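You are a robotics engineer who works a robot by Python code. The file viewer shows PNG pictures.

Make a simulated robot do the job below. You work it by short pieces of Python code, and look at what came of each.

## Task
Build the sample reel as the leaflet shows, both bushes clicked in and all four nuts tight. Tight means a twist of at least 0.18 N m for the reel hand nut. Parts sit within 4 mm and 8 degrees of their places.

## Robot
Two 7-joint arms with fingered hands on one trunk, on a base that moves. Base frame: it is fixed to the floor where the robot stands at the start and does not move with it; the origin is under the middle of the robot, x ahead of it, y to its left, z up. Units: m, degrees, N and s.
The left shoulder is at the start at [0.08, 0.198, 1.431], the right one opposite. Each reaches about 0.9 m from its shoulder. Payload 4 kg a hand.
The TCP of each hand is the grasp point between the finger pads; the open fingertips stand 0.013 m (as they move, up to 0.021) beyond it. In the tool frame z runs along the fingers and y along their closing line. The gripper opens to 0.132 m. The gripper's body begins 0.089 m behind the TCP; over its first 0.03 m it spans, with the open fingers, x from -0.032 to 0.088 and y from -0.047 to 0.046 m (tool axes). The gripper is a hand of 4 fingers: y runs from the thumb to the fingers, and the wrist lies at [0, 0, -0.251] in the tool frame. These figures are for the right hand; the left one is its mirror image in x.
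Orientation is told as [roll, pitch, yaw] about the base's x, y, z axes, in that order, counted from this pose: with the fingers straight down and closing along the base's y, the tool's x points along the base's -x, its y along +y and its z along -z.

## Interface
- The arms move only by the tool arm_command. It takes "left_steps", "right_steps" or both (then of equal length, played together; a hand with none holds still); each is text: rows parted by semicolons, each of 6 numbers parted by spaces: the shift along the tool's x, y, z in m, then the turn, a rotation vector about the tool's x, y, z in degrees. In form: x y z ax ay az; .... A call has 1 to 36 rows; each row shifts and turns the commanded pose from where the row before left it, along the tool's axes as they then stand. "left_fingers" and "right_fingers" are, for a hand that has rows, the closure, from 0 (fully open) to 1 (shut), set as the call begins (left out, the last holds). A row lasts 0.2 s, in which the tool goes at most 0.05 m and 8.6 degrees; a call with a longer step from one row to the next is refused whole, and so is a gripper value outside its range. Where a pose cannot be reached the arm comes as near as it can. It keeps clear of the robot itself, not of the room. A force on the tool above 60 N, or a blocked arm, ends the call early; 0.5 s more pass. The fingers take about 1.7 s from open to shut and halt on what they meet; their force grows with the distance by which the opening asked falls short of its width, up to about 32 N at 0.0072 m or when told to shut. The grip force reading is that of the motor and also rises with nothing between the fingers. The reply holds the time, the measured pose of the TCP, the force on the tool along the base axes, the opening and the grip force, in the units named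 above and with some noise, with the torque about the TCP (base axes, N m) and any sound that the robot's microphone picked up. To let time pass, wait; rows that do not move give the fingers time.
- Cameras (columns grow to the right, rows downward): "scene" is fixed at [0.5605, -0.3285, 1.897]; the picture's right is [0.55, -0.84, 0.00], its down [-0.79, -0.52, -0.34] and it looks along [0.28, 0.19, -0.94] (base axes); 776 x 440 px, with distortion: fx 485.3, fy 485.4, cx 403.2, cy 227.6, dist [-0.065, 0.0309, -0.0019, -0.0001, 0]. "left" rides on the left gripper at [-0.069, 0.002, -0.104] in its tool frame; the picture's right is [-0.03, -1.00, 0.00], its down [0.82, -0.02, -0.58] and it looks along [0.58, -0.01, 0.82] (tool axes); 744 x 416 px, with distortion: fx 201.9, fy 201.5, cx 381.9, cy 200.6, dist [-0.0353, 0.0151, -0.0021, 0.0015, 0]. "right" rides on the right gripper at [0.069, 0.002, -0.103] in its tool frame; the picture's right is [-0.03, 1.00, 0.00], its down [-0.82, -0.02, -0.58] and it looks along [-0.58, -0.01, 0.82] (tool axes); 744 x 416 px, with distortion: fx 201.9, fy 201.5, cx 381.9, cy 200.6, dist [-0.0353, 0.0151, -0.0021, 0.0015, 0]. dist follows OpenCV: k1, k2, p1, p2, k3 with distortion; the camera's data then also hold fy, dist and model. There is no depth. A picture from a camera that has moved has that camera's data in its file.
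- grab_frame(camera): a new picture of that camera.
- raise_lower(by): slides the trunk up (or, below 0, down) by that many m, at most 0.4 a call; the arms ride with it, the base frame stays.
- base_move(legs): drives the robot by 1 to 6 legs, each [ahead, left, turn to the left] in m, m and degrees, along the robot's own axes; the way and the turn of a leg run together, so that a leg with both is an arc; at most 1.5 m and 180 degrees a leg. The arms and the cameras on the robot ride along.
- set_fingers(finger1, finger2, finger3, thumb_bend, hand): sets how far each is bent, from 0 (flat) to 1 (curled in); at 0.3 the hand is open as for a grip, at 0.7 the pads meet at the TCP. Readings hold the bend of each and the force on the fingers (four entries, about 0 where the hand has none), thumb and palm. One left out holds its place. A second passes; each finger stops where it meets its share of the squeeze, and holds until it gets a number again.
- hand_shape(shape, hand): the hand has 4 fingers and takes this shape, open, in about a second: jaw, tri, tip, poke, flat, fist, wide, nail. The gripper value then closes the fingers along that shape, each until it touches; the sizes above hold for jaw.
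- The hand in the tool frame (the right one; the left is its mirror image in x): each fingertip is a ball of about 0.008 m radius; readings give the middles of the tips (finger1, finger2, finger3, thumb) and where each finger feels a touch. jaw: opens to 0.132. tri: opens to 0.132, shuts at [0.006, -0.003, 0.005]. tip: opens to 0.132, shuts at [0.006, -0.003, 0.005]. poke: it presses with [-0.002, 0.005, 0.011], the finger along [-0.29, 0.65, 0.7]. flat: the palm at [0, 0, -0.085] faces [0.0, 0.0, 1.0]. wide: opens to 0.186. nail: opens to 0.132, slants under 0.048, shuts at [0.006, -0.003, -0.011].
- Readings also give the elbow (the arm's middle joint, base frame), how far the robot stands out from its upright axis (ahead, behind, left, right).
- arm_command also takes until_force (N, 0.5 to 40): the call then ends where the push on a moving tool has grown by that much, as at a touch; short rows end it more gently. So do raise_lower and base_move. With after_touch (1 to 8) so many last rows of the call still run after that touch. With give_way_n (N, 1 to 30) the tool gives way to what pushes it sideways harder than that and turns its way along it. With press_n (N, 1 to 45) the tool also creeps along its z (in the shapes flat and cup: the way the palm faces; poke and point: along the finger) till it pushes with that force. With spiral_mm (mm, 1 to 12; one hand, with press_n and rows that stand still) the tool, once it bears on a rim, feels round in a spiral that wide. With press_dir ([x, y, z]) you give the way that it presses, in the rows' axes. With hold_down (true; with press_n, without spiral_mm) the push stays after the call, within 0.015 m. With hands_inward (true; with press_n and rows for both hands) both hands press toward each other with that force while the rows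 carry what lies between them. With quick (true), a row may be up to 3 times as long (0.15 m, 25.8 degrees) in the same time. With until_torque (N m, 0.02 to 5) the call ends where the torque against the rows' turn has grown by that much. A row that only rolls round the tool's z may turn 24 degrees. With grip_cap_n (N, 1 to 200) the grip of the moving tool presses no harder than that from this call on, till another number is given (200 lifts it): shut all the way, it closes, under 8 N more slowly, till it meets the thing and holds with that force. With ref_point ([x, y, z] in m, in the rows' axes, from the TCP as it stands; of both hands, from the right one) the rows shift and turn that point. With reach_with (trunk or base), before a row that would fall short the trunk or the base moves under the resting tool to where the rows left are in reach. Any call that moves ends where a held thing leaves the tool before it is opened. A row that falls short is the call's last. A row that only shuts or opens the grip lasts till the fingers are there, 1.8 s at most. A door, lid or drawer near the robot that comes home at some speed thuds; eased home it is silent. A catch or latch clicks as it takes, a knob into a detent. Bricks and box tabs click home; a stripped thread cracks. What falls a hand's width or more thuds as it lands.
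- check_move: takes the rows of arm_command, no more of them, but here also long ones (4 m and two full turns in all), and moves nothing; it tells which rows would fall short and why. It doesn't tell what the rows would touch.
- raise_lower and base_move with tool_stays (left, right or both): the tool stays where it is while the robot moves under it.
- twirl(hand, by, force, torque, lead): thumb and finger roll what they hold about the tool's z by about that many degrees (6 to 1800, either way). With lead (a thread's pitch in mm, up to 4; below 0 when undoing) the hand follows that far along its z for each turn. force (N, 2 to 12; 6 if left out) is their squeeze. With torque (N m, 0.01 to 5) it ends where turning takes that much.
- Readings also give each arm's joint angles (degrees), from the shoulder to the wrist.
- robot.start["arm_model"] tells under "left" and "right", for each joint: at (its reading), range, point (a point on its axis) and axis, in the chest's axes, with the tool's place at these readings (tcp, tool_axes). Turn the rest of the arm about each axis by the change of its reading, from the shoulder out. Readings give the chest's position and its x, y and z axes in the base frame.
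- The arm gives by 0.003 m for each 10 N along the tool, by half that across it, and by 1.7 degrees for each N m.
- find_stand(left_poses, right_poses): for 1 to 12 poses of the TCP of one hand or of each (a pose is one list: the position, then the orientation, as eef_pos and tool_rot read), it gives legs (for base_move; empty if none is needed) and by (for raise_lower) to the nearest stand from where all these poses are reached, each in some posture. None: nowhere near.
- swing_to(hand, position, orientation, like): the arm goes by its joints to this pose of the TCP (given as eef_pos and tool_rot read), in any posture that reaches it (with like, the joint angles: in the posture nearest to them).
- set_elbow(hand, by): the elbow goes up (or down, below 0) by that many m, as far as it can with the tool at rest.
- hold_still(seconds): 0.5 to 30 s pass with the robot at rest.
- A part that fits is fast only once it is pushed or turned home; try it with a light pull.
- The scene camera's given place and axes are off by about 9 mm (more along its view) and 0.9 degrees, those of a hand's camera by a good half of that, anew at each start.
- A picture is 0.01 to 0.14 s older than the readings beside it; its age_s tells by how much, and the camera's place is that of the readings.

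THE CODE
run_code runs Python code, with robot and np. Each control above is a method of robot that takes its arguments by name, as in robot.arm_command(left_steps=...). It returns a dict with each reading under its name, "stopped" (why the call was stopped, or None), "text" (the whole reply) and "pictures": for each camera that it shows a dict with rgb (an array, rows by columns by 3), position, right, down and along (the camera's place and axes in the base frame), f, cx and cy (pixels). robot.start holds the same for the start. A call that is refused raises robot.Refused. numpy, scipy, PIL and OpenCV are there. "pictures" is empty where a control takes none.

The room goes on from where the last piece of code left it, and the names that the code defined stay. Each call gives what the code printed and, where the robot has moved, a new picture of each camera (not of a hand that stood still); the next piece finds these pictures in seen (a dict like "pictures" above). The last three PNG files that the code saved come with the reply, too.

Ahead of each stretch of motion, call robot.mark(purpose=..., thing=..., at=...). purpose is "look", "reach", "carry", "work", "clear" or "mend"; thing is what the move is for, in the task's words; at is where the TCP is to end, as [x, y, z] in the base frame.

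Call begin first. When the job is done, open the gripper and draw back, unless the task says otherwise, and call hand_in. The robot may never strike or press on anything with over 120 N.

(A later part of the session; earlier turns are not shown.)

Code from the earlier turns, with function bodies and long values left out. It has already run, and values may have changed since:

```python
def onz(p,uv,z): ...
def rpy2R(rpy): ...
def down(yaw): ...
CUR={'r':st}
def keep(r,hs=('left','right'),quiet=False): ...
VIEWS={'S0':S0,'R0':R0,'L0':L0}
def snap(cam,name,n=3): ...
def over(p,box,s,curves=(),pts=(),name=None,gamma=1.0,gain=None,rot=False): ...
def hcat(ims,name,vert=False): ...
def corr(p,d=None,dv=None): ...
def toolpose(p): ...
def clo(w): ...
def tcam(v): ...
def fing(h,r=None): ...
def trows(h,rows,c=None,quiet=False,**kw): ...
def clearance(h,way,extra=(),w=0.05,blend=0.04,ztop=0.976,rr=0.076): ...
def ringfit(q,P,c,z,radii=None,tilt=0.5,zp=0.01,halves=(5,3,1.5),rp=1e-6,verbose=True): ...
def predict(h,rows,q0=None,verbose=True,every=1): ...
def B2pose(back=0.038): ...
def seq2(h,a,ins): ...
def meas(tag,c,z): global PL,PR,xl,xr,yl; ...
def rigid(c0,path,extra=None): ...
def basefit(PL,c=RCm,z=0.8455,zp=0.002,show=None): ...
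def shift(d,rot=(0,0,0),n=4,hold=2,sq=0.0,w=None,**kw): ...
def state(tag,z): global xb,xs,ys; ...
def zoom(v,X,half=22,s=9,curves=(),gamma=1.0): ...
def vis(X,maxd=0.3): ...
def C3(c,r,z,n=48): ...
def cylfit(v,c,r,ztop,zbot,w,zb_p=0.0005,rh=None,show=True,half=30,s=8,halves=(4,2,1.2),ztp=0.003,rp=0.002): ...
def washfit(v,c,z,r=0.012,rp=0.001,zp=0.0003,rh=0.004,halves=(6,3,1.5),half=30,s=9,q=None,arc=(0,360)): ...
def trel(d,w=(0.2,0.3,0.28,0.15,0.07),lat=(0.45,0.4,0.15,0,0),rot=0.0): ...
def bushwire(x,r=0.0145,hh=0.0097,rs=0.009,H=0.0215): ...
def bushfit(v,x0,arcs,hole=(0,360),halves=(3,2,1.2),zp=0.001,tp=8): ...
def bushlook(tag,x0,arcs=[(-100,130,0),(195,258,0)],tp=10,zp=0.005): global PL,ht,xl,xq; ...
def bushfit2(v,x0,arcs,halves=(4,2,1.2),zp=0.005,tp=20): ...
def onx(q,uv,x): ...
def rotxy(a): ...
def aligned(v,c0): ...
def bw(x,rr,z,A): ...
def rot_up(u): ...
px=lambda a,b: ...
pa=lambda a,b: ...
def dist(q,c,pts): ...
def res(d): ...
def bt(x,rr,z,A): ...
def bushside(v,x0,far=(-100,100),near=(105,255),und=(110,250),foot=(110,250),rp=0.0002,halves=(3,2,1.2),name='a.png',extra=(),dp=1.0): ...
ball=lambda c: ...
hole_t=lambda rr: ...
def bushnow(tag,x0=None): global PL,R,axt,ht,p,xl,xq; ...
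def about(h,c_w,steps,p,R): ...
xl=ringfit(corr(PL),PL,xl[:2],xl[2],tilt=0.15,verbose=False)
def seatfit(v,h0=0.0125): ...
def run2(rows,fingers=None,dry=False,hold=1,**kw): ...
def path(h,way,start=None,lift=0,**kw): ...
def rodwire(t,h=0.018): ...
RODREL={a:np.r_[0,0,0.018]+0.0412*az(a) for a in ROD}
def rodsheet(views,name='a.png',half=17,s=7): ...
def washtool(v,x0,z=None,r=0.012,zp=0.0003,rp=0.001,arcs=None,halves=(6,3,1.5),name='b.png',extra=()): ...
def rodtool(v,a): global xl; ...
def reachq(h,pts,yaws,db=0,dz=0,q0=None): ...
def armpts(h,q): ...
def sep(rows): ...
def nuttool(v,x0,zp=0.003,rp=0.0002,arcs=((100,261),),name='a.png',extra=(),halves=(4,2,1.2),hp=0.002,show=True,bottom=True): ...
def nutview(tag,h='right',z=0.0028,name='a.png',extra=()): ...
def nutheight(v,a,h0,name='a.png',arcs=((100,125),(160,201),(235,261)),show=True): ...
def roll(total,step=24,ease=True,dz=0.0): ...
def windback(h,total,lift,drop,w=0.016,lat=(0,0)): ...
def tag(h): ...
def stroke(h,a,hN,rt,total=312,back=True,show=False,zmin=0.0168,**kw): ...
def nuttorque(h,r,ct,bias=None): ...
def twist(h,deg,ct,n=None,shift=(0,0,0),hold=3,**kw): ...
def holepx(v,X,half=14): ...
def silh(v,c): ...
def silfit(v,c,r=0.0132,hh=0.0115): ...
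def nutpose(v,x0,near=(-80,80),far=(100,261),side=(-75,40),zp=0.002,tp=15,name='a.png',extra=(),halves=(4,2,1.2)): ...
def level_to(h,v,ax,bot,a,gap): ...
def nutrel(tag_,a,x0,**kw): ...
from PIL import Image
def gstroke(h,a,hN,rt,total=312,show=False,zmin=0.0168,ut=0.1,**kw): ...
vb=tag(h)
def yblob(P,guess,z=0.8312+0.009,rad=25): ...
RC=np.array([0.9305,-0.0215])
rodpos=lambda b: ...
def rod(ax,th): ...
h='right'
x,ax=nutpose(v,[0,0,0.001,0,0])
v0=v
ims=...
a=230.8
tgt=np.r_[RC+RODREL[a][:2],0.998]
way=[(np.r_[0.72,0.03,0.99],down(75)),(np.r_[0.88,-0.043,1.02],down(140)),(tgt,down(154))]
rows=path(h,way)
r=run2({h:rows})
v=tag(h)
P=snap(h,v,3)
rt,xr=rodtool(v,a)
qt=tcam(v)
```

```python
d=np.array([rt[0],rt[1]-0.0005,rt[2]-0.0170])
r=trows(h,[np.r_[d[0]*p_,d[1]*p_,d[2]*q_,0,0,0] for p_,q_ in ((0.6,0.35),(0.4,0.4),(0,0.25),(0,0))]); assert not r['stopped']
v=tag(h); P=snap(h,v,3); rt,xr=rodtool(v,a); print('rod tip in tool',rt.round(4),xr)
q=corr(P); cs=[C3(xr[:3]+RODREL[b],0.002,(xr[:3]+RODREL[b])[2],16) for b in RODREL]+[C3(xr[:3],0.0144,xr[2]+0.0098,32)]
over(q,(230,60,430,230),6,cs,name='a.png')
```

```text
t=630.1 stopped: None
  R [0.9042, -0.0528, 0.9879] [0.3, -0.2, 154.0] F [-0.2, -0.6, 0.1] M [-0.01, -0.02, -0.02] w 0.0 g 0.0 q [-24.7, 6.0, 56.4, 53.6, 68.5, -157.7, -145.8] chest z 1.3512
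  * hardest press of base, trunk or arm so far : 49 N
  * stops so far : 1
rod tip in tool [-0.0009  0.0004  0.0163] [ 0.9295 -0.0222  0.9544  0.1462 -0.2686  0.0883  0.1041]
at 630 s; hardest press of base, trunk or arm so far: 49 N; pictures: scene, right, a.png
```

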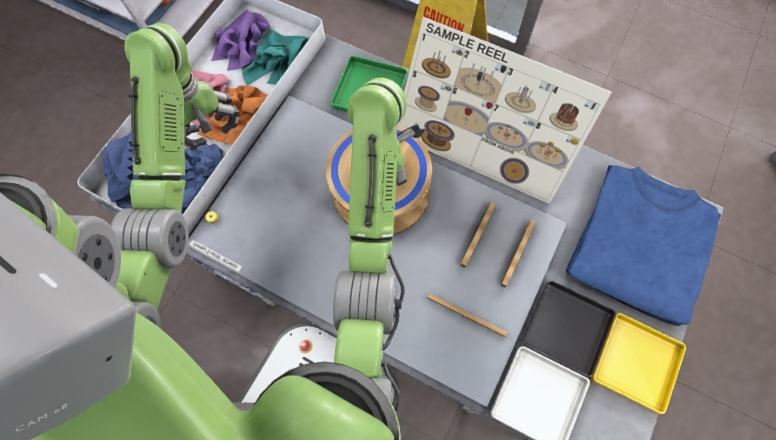

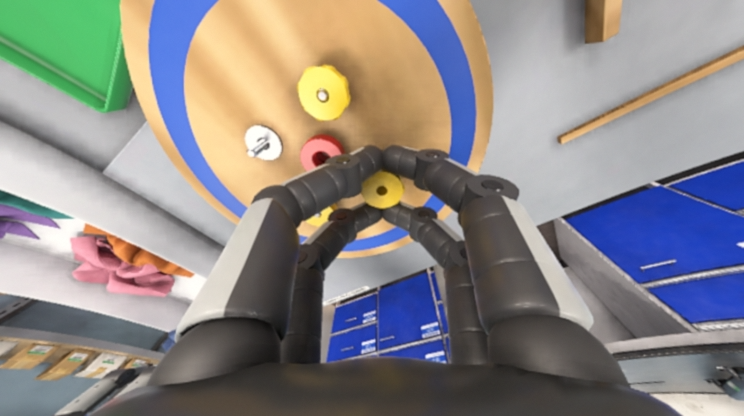

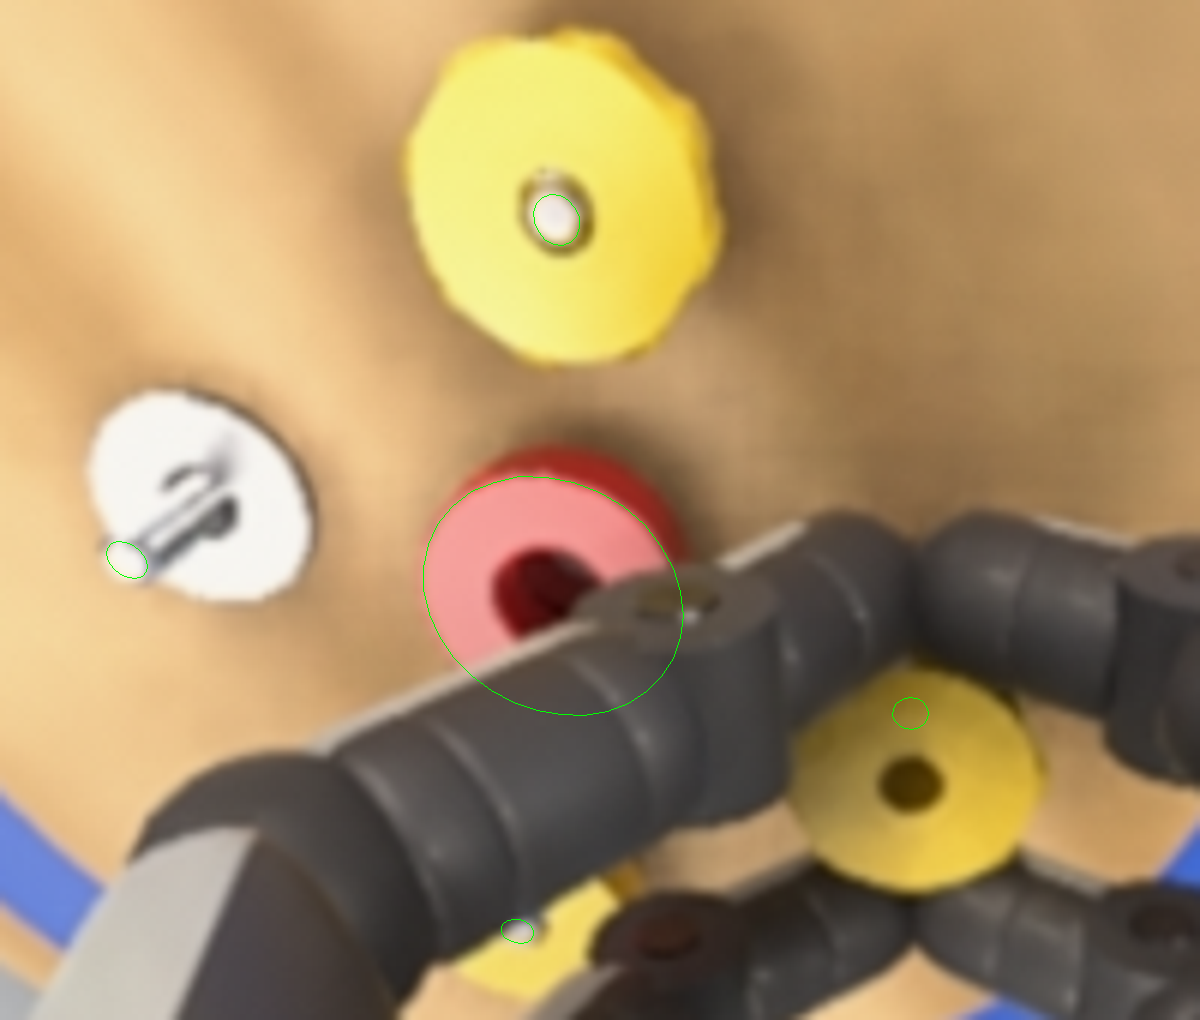

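```python
v0=v
r=trows(h,[np.array([-0.0007,0,0.0005,0,0,0])]+[np.array([0,0,0.0022,0,0,0])]*3,until_force=2.0); print(r['stopped'])
v=tag(h); P=snap(h,v,3); rt,xr=rodtool(v,a); print('rod tip in tool',rt.round(4))
ims=[Image.fromarray(VIEWS[k]['rgb'].astype(np.uint8)).crop((340,150,425,225)).resize((630,556),Image.BICUBIC) for k in (v0,v)]
hcat(ims,'a.png')
```

```text
t=632.0 stopped: stopped in row 4 (right hand): the force on the tool changed by as much as was asked; the commanded pose now lies on the row's line, as far along as the tool got
  R [0.9043, -0.053, 0.9808] [0.3, -0.2, 154.0] F [1.9, -0.7, -0.2] M [-0.03, -0.01, 0.0] w 0.0 g 0.0 q [-24.8, 6.2, 54.5, 55.0, 67.3, -156.4, -146.9] chest z 1.3512
  * hardest press of base, trunk or arm so far : 49 N
  * stops so far : 1
  * stopped in row 4 (right hand) : the force on the tool changed by as much as was asked; the commanded pose now lies on the row's line, as far along as the tool got
stopped in row 4 (right hand): the force on the tool changed by as much as was asked; the commanded pose now lies on the row's line, as far along as the tool got
rod tip in tool [-0.0003  0.0009  0.0092]
at 632 s; hardest press of base, trunk or arm so far: 49 N; pictures: scene, right, a.png
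```

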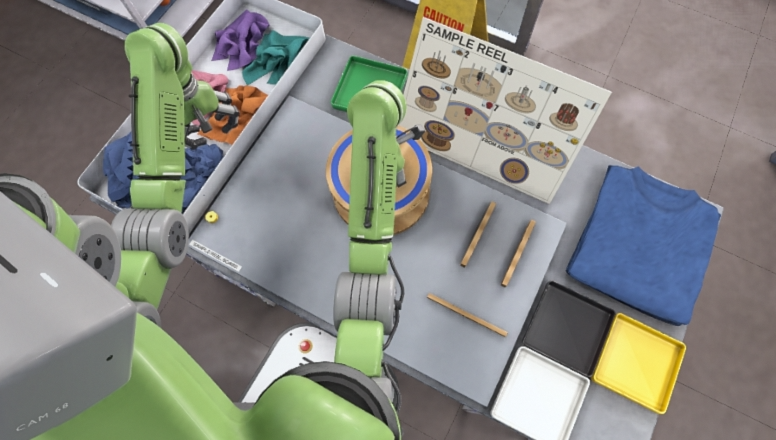

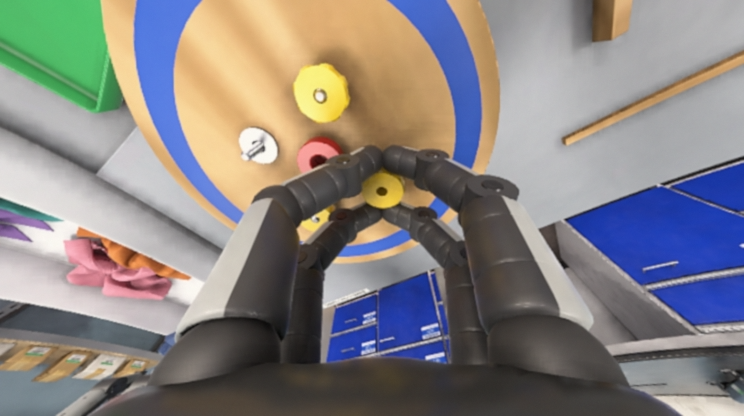

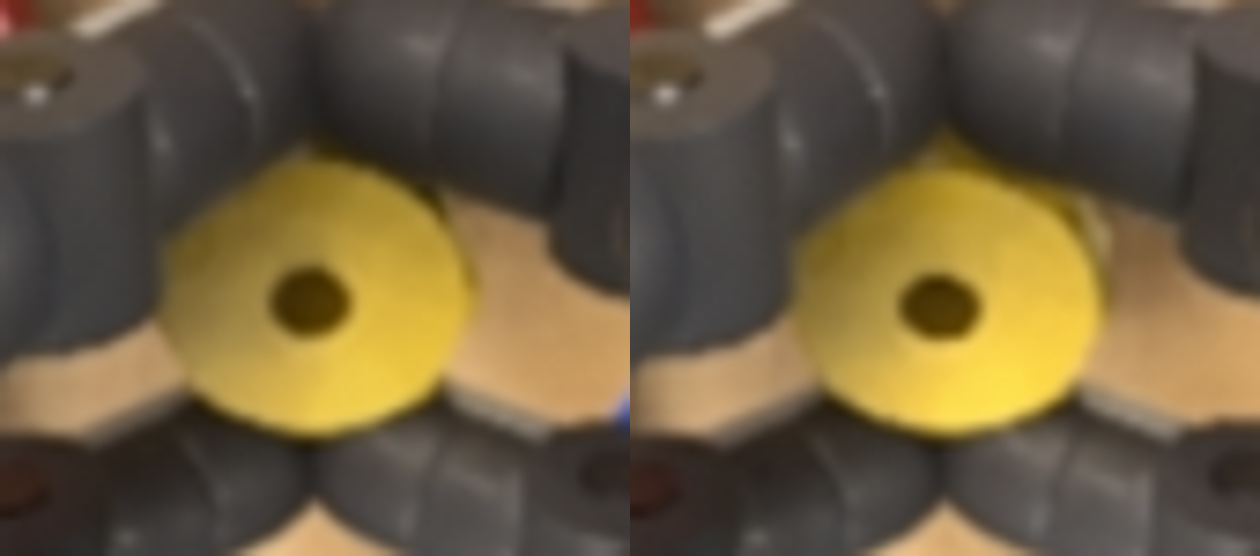

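```python
v0=v
r=trows(h,[np.array([0.0005,0.0005,0.001,0,0,0])]+[np.array([0,0,0.002,0,0,0])]*3+[np.zeros(6)]*2,until_force=3.0); print(r['stopped'])
v=tag(h); P=snap(h,v,3); rt,xr=rodtool(v,a); print('rod tip in tool',rt.round(4),rt[2]+0.0187)
ims=[Image.fromarray(VIEWS[k]['rgb'].astype(np.uint8)).crop((340,150,425,225)).resize((630,556),Image.BICUBIC) for k in (v0,v)]
hcat(ims,'a.png')
```

```text
t=633.7 stopped: stopped in row 6 (right hand): the force on the tool changed by as much as was asked; the commanded pose now lies on the row's line, as far along as the tool got
  R [0.9047, -0.0532, 0.9743] [0.3, -0.2, 154.1] F [4.1, 1.1, -0.9] M [0.01, 0.02, 0.03] w 0.0 g 2.9 q [-24.6, 6.1, 52.9, 56.3, 66.3, -155.2, -148.2] chest z 1.3529
  * right_mean force : [2.99, -0.38, -0.35]
  * right_touch : [None, None, None, [0.0149, -0.0006, 0.0036]]
  * hardest press of base, trunk or arm so far : 49 N
  * stops so far : 1
  * stopped in row 6 (right hand) : the force on the tool changed by as much as was asked; the commanded pose now lies on the row's line, as far along as the tool got
stopped in row 6 (right hand): the force on the tool changed by as much as was asked; the commanded pose now lies on the row's line, as far along as the tool got
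rod tip in tool [-0.001  -0.0002  0.0022] 0.020941480829418893
at 634 s; hardest press of base, trunk or arm so far: 49 N; pictures: scene, right, a.png
```

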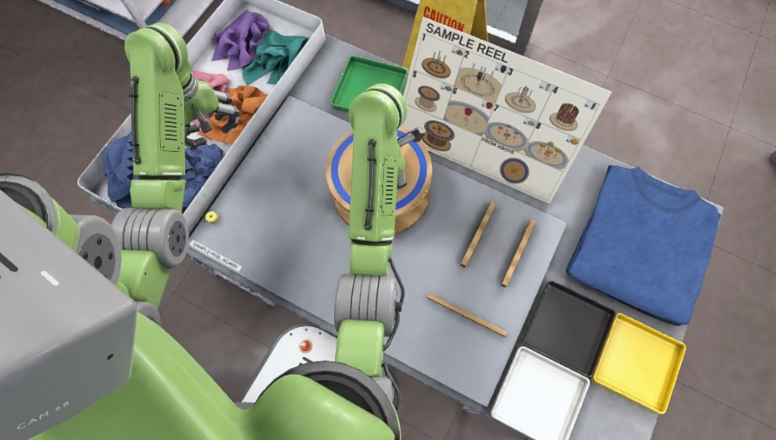

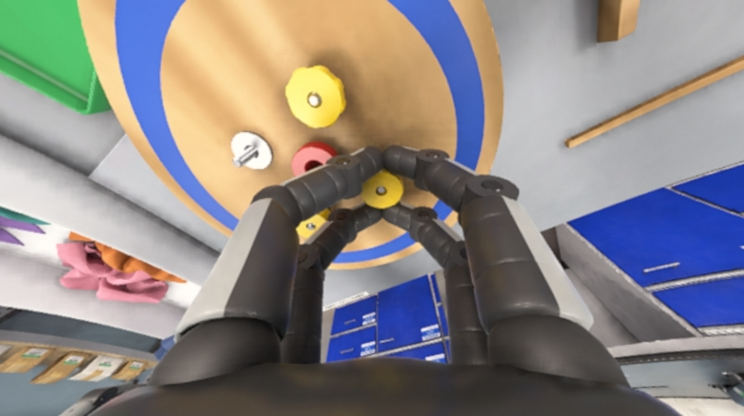

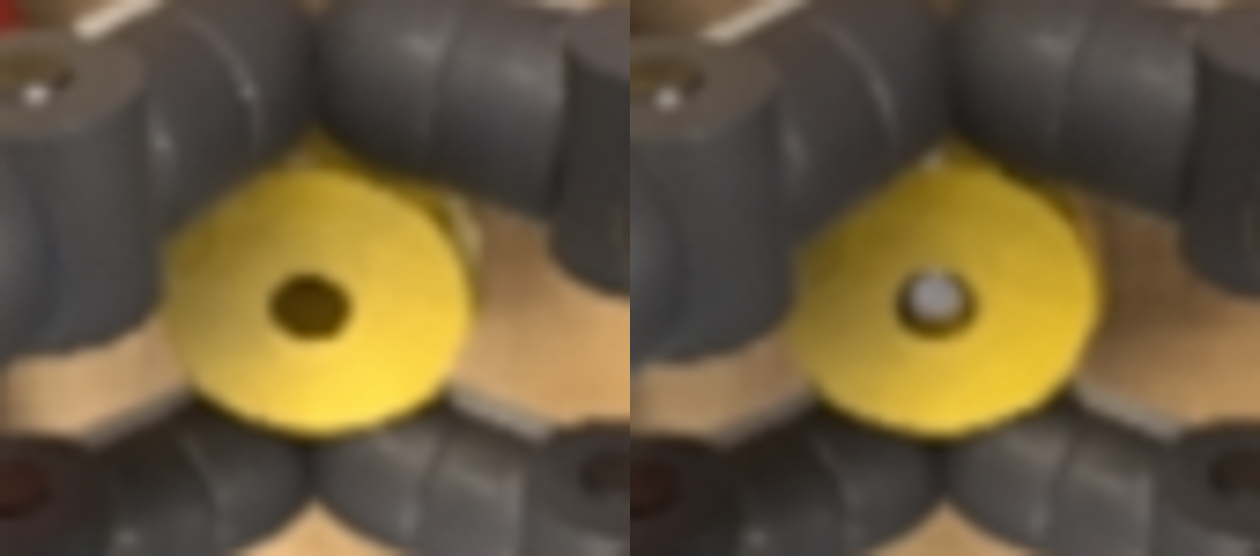

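```python
robot.mark(purpose='work',thing='hand nut',at=[0.904,-0.053,0.971])
def gstroke2(h,a,d,hN,total=312,ut=0.1,zmin=0.0168,show=True,**kw):
    y0=CUR['r'][h+'_tool_rot'][2]; d=np.array(d,float)
    r=trows(h,[np.r_[d[0],d[1],d[2]*0.3,0,0,0],np.r_[0,0,d[2]*0.7,0,0,0]]+roll(total),c=1.0,quiet=True,until_torque=ut,**kw)
    turned=(y0-r[h+'_tool_rot'][2])%360; Ft=rpy2R(r[h+'_tool_rot']).T@np.array(r[h+'_contact_force'])
    print('t %.0f fwd'%r['clock'],r['stopped'],'yaw',r[h+'_tool_rot'][2],'turned %.0f'%turned,'F',r[h+'_contact_force'],'M',r[h+'_moment'],'q',r[h+'_joint angles'],r.get('heard')); fing(h)
    if r['stopped'] or abs(r[h+'_moment'][2])>0.1 or np.linalg.norm(r[h+'_contact_force'])>6: return None,r
    v=tag(h); snap(h,v,1); rt1,_=rodtool(v,a); fz=rt1[2]+0.0187; want=max(hN-0.0014,zmin); print('end: rod',rt1.round(4),'TCP over flange %.1f'%(fz*1e3))
    r=windback(h,total,0.0265-fz,0.0265-want); assert not r['stopped'],r['stopped']
    v=tag(h); snap(h,v,3); hN_,rt=nutheight(v,a,hN-0.0009,show=show); return rt,r
rt,r=gstroke2(h,a,[0.0006,-0.0002,0.0025],0.021,ut=0.14)
```

```text
t 637 fwd None yaw -158.1 turned 312 F [4.0, 0.4, 1.0] M [0.01, -0.04, 0.02] q [-24.6, -2.1, 84.0, 20.2, 45.8, -128.1, 143.5] None
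  tips [[0.0178, 0.0033, 0.0025], [-0.0182, 0.005, 0.0055], [-0.0179, -0.0006, 0.0027], [0.0203, -0.0028, 0.0039]] bend [0.72, 0.71, 0.73, 0.7] ff [0.0, 0.0, 0.0, 0.0, 0.1, 0.0]
end: rod [-0.0003 -0.0002 -0.0004] TCP over flange 18.3
nut top 17.6 mm over flange, r 13.7; TCP 20.4 over flange; rod at [-0.9 -0. ]
at 641 s; hardest press of base, trunk or arm so far: 49 N; pictures: scene, right, a.png
```

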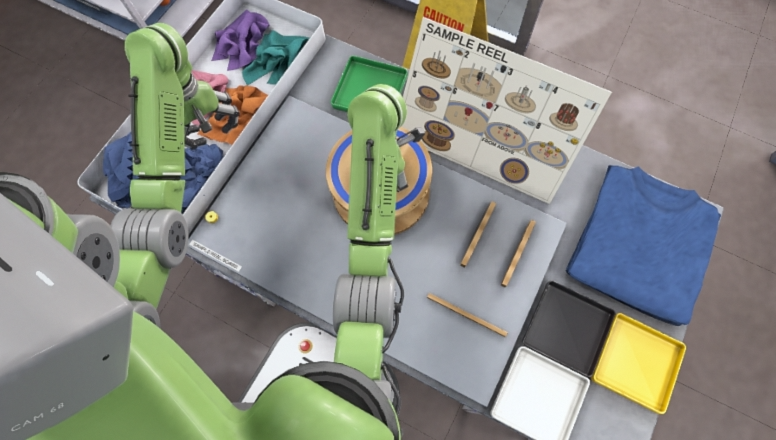

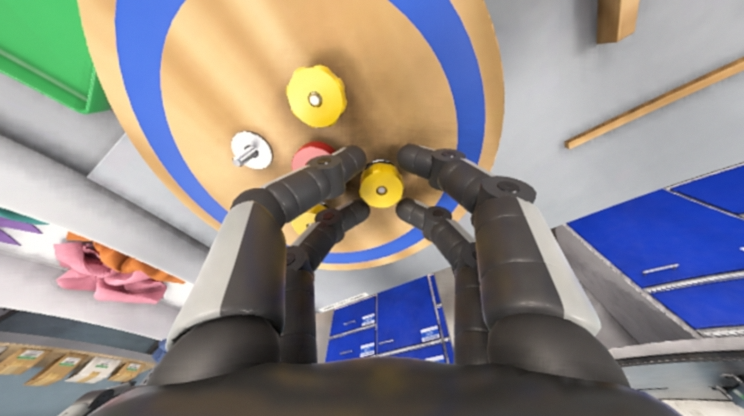

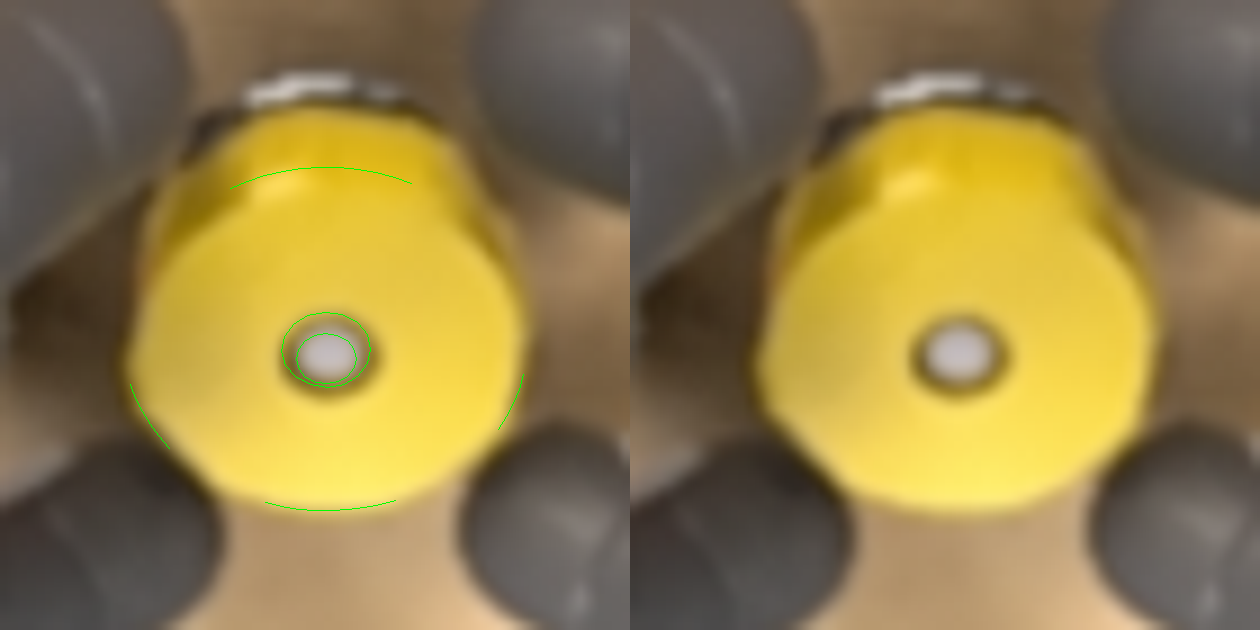

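```python
hN=0.0195
def nextd(rt,hN,bias=(0.0013,-0.0002),zmin=0.0172):
    return [0.7*(rt[0]+bias[0]),0.7*(rt[1]+bias[1]),float(np.clip(0.8*(rt[2]+0.0187-max(hN-0.0005,zmin)),-0.002,0.002))]
print(nextd(rt,hN))
rt,r=gstroke2(h,a,nextd(rt,hN),hN,ut=0.12,zmin=0.0172); 
import shutil; shutil.copy('a.png','b.png')
if rt is not None:
    hN=0.0186; rt,r=gstroke2(h,a,nextd(rt,hN),hN,ut=0.12,zmin=0.0172)
```

```text
[np.float64(0.0002527712546286361), np.float64(-0.00015572149483519034), 0.0011574551787817994]
t 645 fwd None yaw -158.1 turned 312 F [-1.8, -2.2, -0.9] M [0.0, -0.01, 0.01] q [-24.5, -1.6, 85.0, 18.1, 45.4, -127.2, 142.8] None
  tips [[0.0176, 0.005, 0.0038], [-0.0179, 0.004, 0.0044], [-0.0181, -0.0017, 0.003], [0.0194, -0.0052, 0.0052]] bend [0.72, 0.72, 0.73, 0.71] ff [0.0, 0.0, 0.0, 0.0, 0.0, 0.0]
end: rod [ 0.0001 -0.0001 -0.0007] TCP over flange 18.0
nut top 16.7 mm over flange, r 13.7; TCP 19.0 over flange; rod at [-0.9  0.7]
t 653 fwd None yaw -157.9 turned 312 F [-0.3, 2.0, -0.1] M [0.02, -0.02, 0.04] q [-24.5, -1.8, 85.4, 17.4, 44.8, -126.4, 142.1] None
  tips [[0.0179, 0.0056, 0.0048], [-0.0186, 0.0057, 0.0046], [-0.0189, -0.0006, 0.0043], [0.0188, -0.0054, 0.0053]] bend [0.71, 0.72, 0.73, 0.7] ff [0.1, 0.0, 0.1, 0.1, 0.0, 0.0]
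end: rod [-0.0004 -0.0007 -0.0013] TCP over flange 17.4
nut top 15.9 mm over flange, r 13.7; TCP 19.0 over flange; rod at [-1.4 -0.3]
at 657 s; hardest press of base, trunk or arm so far: 49 N; pictures: scene, b.png, a.png
```

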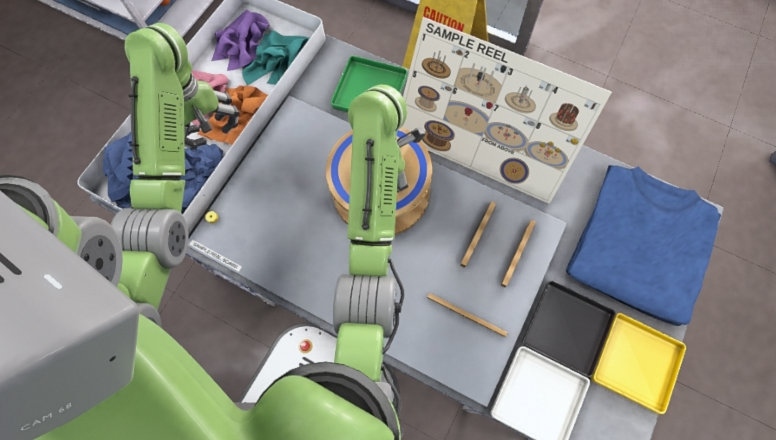

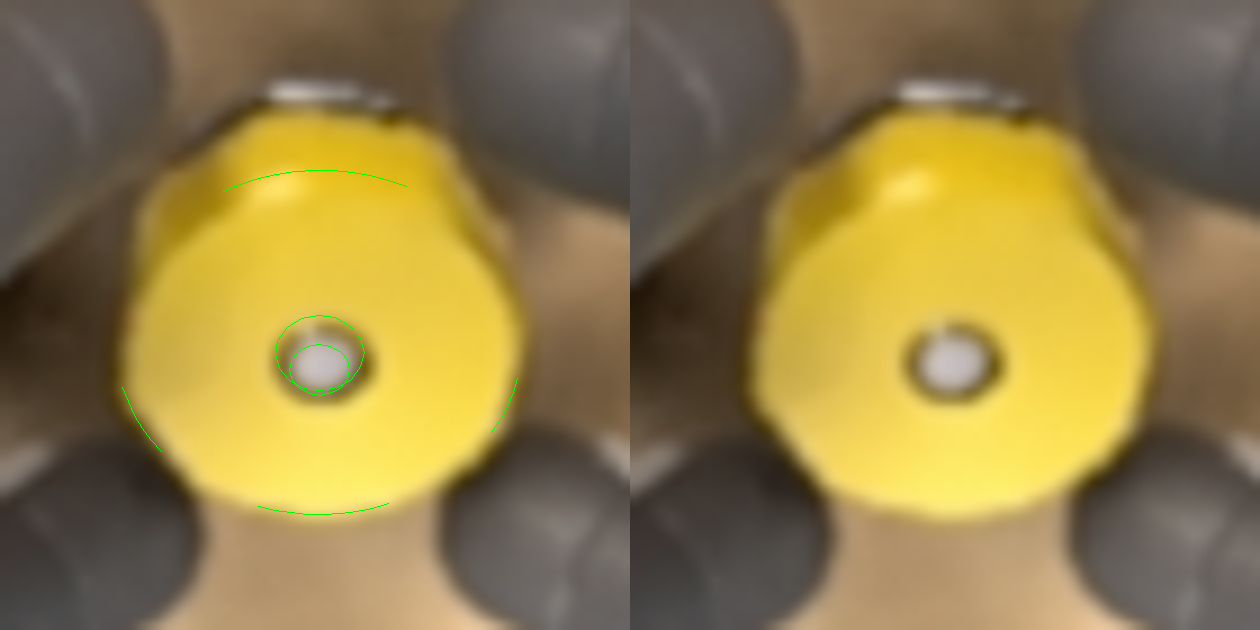

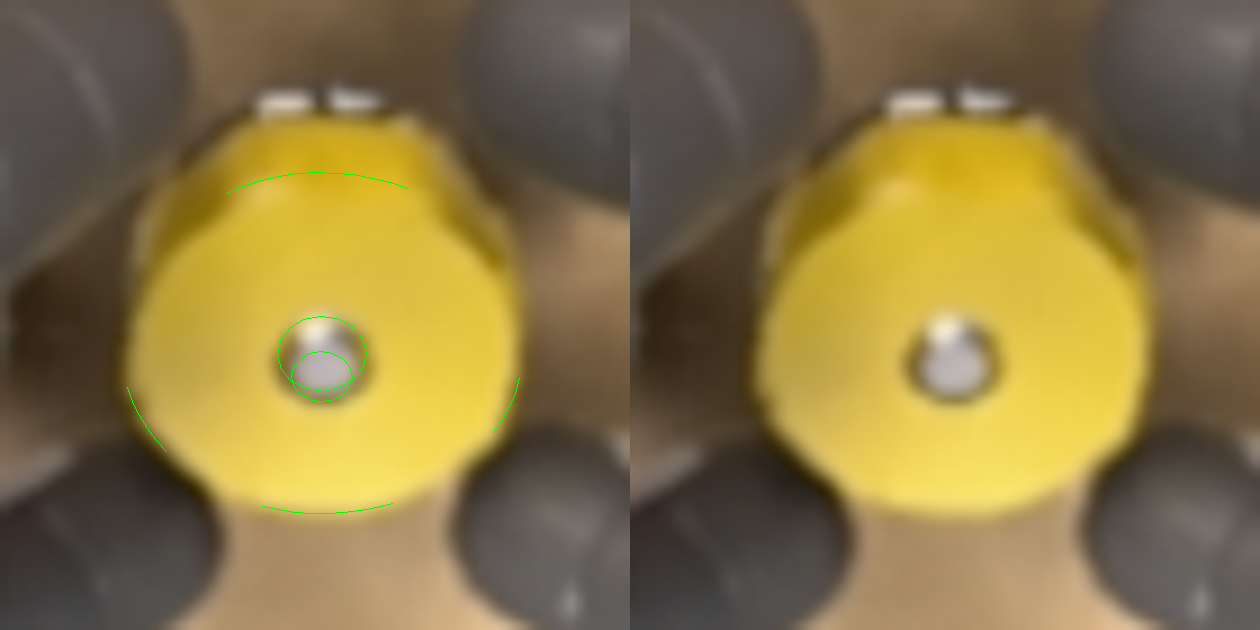

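```python
for i in range(2):
    hN=0.0177; rt_,r=gstroke2(h,a,nextd(rt,hN),hN,ut=0.11,zmin=0.0172)
    if rt_ is None: break
    rt=rt_
print(rt_)
```

```text
t 661 fwd stopped in row 15 (right hand): the torque grew by the amount asked; the commanded pose is now the measured one yaw -157.1 turned 311 F [-1.3, -0.7, 0.0] M [0.0, -0.02, 0.17] q [-24.5, -1.3, 84.1, 18.8, 45.6, -127.5, 142.1] None
  tips [[0.0182, 0.0011, 0.0017], [-0.0182, 0.0051, 0.0047], [-0.0173, -0.0013, 0.0023], [0.0183, -0.0055, 0.0042]] bend [0.74, 0.71, 0.73, 0.72] ff [0.1, 0.1, 0.0, 0.0, 0.0, 0.1]
None
at 661 s; hardest press of base, trunk or arm so far: 49 N; pictures: scene, right
```

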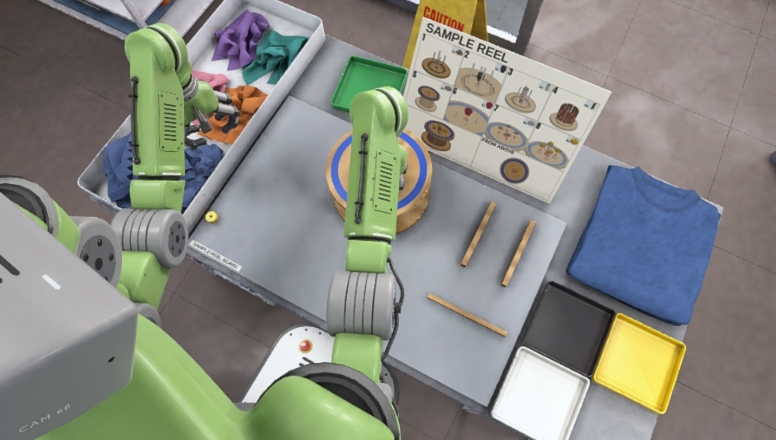

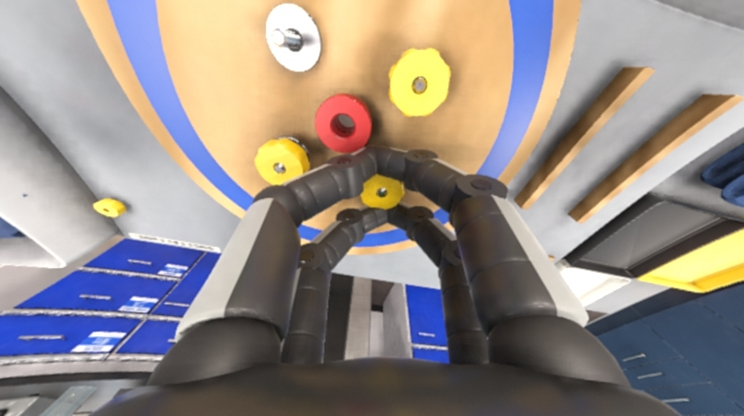

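```python
qt=tcam(vb); print({k:(np.round(v_,3) if np.ndim(v_)==1 else '') for k,v_ in qt.items() if k in('position','along','right','down')})
def onx(q,uv,xp):
    A=onz(q,uv,0.0); c=np.array(q['position']); return c+(A-c)*(xp-c[0])/(A[0]-c[0])
for uv in ((466,154),(305,163),(523,191)): print(uv,onx(qt,uv,0.018+0.0085).round(4))
over(qt,(400,120,570,240),7,[np.array([[0.018+0.006*np.cos(t),0.026+0.006*np.sin(t),0.005] for t in np.linspace(0,6.3,20)])],name='a.png',gamma=0.6)
```

```text
{'position': array([ 0.065,  0.001, -0.101]), 'right': array([-0.023,  1.   , -0.007]), 'down': array([-0.814, -0.023, -0.58 ]), 'along': array([-0.58 , -0.008,  0.815])}
(466, 154) [ 0.0265  0.0411 -0.0108]
(305, 163) [ 0.0265 -0.0339 -0.0165]
(523, 191) [ 0.0265  0.0494 -0.0437]
at 661 s; hardest press of base, trunk or arm so far: 49 N; pictures: a.png
```

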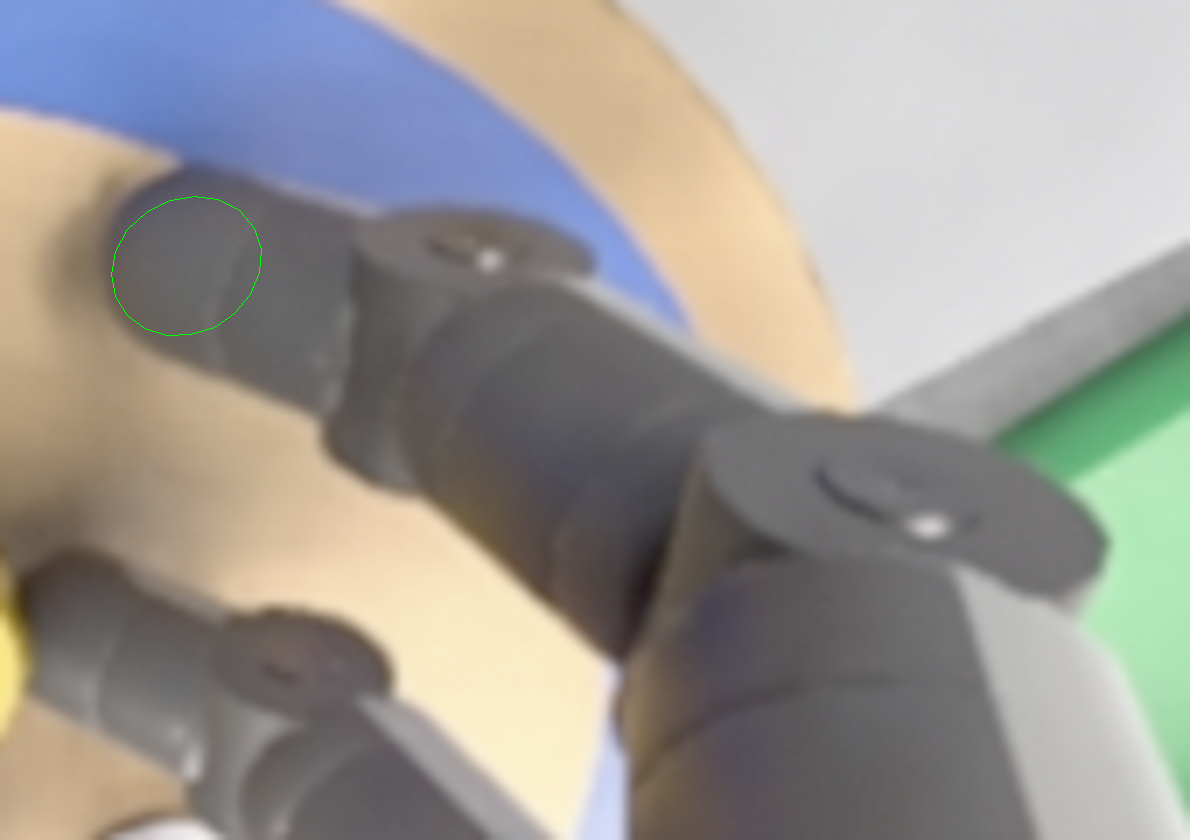

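```python
v=tag(h); snap(h,v,1); rt1,xr=rodtool(v,a); fz=rt1[2]+0.0187; print('TCP over flange',fz,rt1,xr)
lift=0.0265-fz
rows=[np.array([0,0,-lift*0.3,0,0,0]),np.array([0,0,-lift*0.7,0,0,-8.0])]+roll(-48)
r=trows(h,rows,c=clo(0.016)); assert not r['stopped']
v=tag(h); snap(h,v,3); rt,xr=rodtool(v,a); print(rt,rt[2]+0.0187,xr)
ct=np.array([0.0184,0,0.005])
d=np.array([rt[0]-0.0184,rt[1],rt[2]+0.0187-0.0170])
r=trows(h,[np.zeros(6)]+[np.r_[d[0]*p,d[1]*p,d[2]*q,0,0,0] for p,q in ((0.4,0),(0.4,0.25),(0.2,0.45),(0,0.3))],c=clo(0.035),grip_cap_n=32); assert not r['stopped']
v=tag(h); snap(h,v,3); rt,xr=rodtool(v,a); print(rt,rt[2]+0.0187)
qt=tcam(v); over(qt,(310,110,460,220),8,[C3(rt,0.002,rt[2],16),C3([0.0184,0],0.0127,rt[2]+0.0013,36)],name='a.png')
```

```text
TCP over flange 0.01640619616031253 [-0.0008 -0.0008 -0.0023] [ 0.929  -0.0232  0.9548 -0.0013 -0.0288  0.0883  0.1041]
t=662.4 stopped: None
  R [0.9057, -0.0533, 0.9802] [-0.5, 0.2, -100.9] F [0.0, -0.1, -1.4] M [-0.04, 0.06, -0.04] w 0.017 g 0.0 q [-24.4, -0.7, 79.6, 27.6, 51.0, -135.5, 91.2] chest z 1.3458
  * hardest press of base, trunk or arm so far : 49 N
  * stops so far : 1
  tips [[0.0187, 0.0155, 0.0052], [-0.0189, 0.0164, 0.005], [-0.0181, -0.0171, 0.0053], [0.0179, -0.0156, 0.0052]] bend [0.65, 0.65, 0.65, 0.65] ff [0.0, 0.0, 0.0, 0.0, 0.0, 0.1]
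[ 0.0002 -0.0013  0.0075] 0.02617576087046608 [ 0.9292 -0.0218  0.9556  0.2501  0.199   0.0883  0.1041]
t=664.2 stopped: None
  R [0.9005, -0.0702, 0.9708] [-0.4, -0.2, -101.3] F [0.0, 0.0, -0.5] M [-0.01, 0.0, -0.02] w 0.0347 g 0.0 q [-22.8, -4.8, 81.1, 29.7, 50.5, -135.0, 89.6] chest z 1.347
  * hardest press of base, trunk or arm so far : 49 N
  * stops so far : 1
  tips [[0.0179, 0.0252, 0.0052], [-0.0182, 0.0247, 0.0052], [-0.0178, -0.0256, 0.0052], [0.0193, -0.0245, 0.0048]] bend [0.6, 0.6, 0.6, 0.59] ff [0.0, 0.0, 0.0, 0.1, 0.0, 0.0]
[ 0.0186 -0.     -0.0002] 0.018474869901754554
at 664 s; hardest press of base, trunk or arm so far: 49 N; pictures: scene, right, a.png
```

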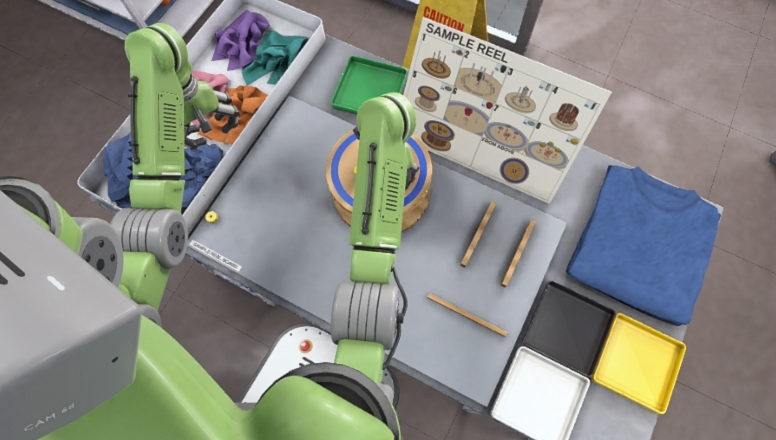

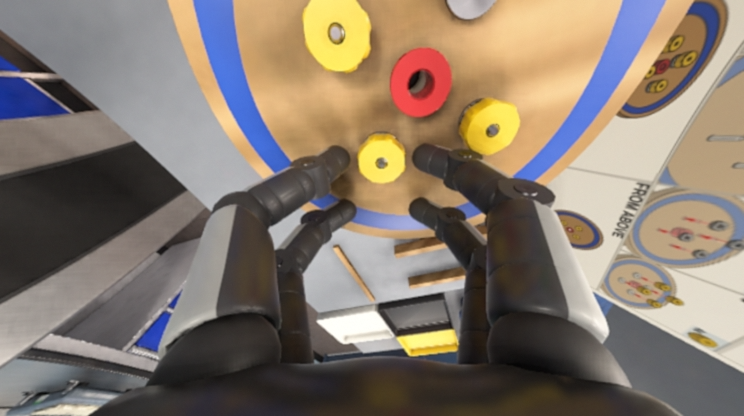

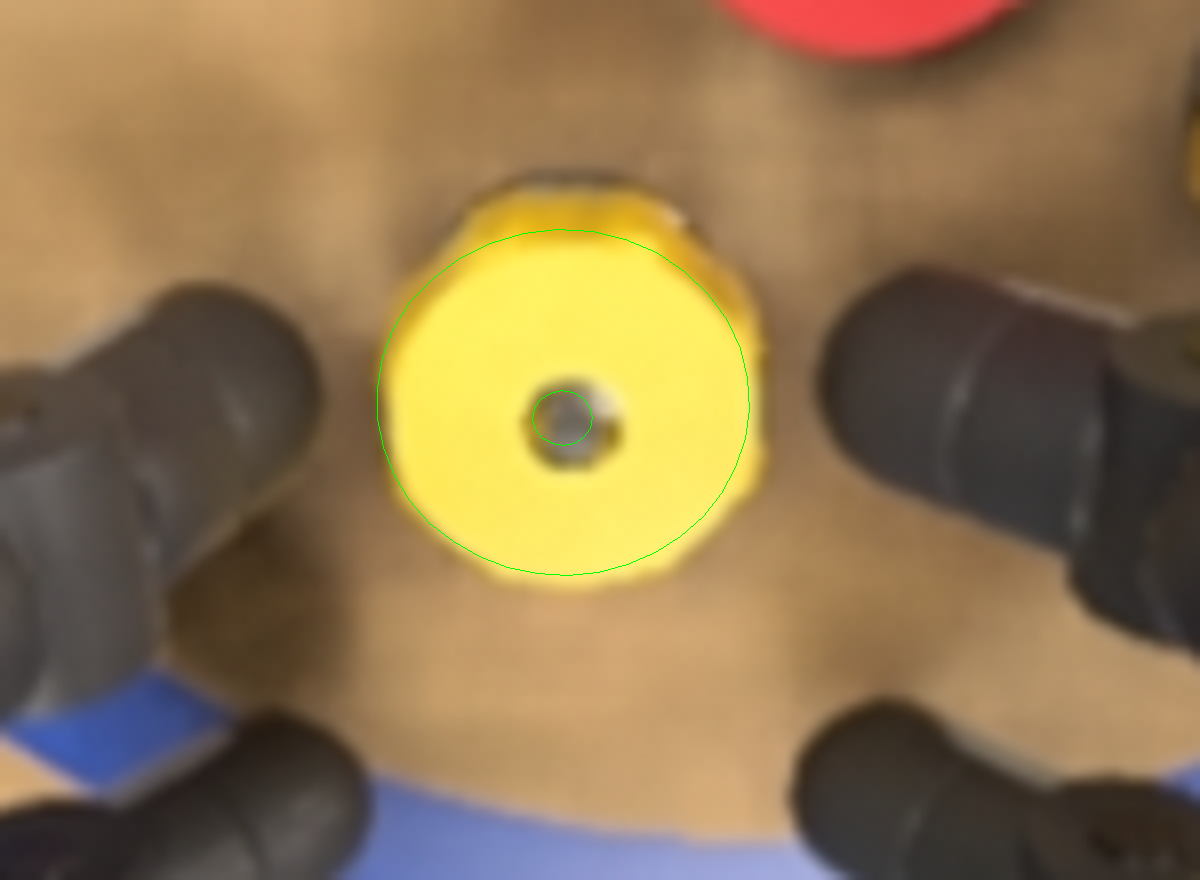

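```python
r=keep(robot.set_fingers(finger1=0.78,thumb_bend=0.78,hand=h),hs=(h,)); fing(h); assert not r['stopped']
vb=tag(h); snap(h,vb,3)
r,T,Ft=twist(h,12,ct); print(r[h+'_moment'])
vc=tag(h); snap(h,vc,3)
ims=[Image.fromarray(VIEWS[k]['rgb'].astype(np.uint8)).crop((337,120,427,195)).resize((630,525),Image.BICUBIC) for k in (vb,vc)]
hcat(ims,'a.png')
```

```text
t=665.3 stopped: None
  R [0.8978, -0.0717, 0.9702] [-0.4, -0.2, -101.1] F [-8.2, -0.5, -0.4] M [-0.02, -0.08, 0.14] w 0.0197 g 20.2 q [-22.9, -5.0, 81.1, 29.8, 50.5, -135.0, 89.3] chest z 1.3453
  * right_mean force : [-4.99, 0.22, 0.14]
  * right_touch : [[0.0185, 0.0187, 0.0065], None, None, [0.0177, -0.0056, 0.0041]]
  * hardest press of base, trunk or arm so far : 49 N
  * stops so far : 1
  tips [[0.0185, 0.0232, 0.0053], [-0.0182, 0.0247, 0.0052], [-0.0178, -0.0256, 0.0052], [0.0178, -0.0102, 0.0035]] bend [0.6, 0.6, 0.6, 0.67] ff [16.4, 0.0, 0.1, 0.0, 23.2, 0.0]
t 666.9 yaw -112.5 torque 0.168 Ftool [-0.4 -4.5 -0.2] ff [17.6, 0.0, 0.0, 0.0, 22.2] tips [[18.3, 24.8, 5.7], [-18.2, 24.7, 5.2], [-17.8, -25.6, 5.2], [17.0, -10.5, 4.6]] None None
[-0.05, -0.09, 0.25]
at 667 s; hardest press of base, trunk or arm so far: 49 N; pictures: scene, right, a.png
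```

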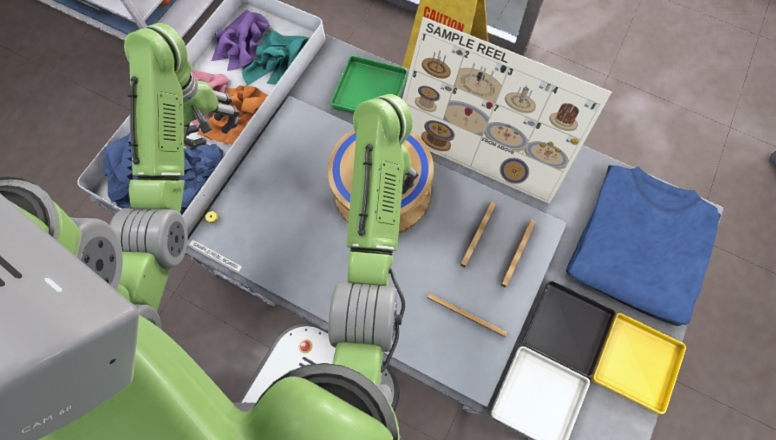

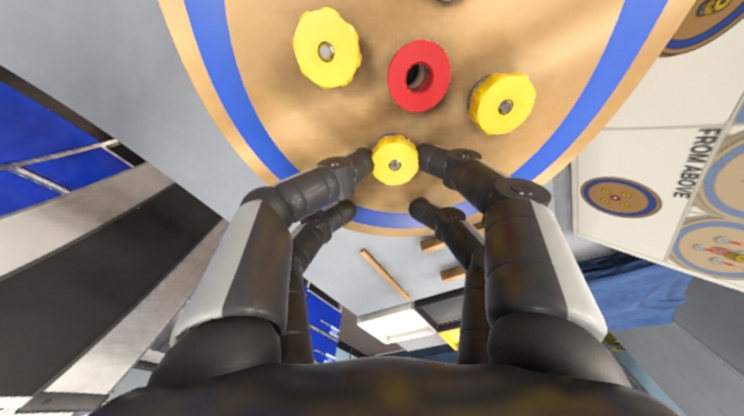

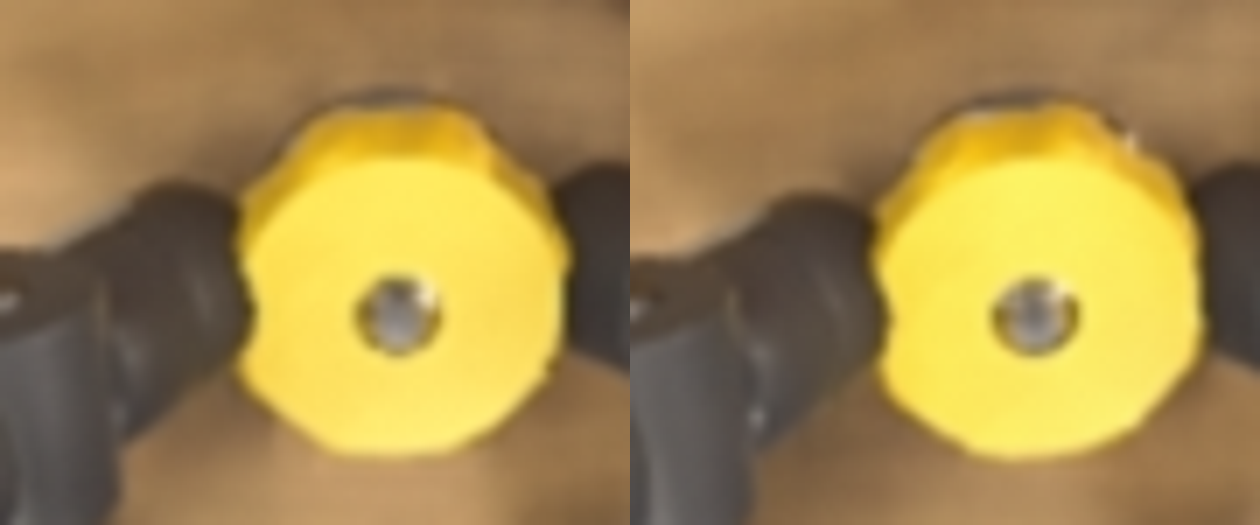

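```python
for k in (v,vb,vc):
    rt,xr=rodtool(k,a); print(k,rt.round(4),xr[:3].round(4))
ims=[]
for k in (v,vc):
    P=VIEWS[k]; q=corr(P); x=ringfit(q,P,xl[:2],xl[2],tilt=0.15,verbose=False)
    cs=[C3(x[:3]+RODREL[b],0.002,(x[:3]+RODREL[b])[2],16) for b in RODREL]+[C3(x[:3],0.0144,x[2]+0.0098,32)]
    ims.append(over(q,(290,0,545,200),3,cs))
hcat(ims,'a.png')
```

```text
R251 [ 0.0186 -0.     -0.0002] [ 0.9301 -0.0227  0.9538]
R252 [ 0.0184  0.0058 -0.0017] [ 0.9341 -0.0237  0.9559]
R253 [ 0.0181  0.006  -0.0016] [ 0.934  -0.0247  0.9528]
at 667 s; hardest press of base, trunk or arm so far: 49 N; pictures: a.png
```

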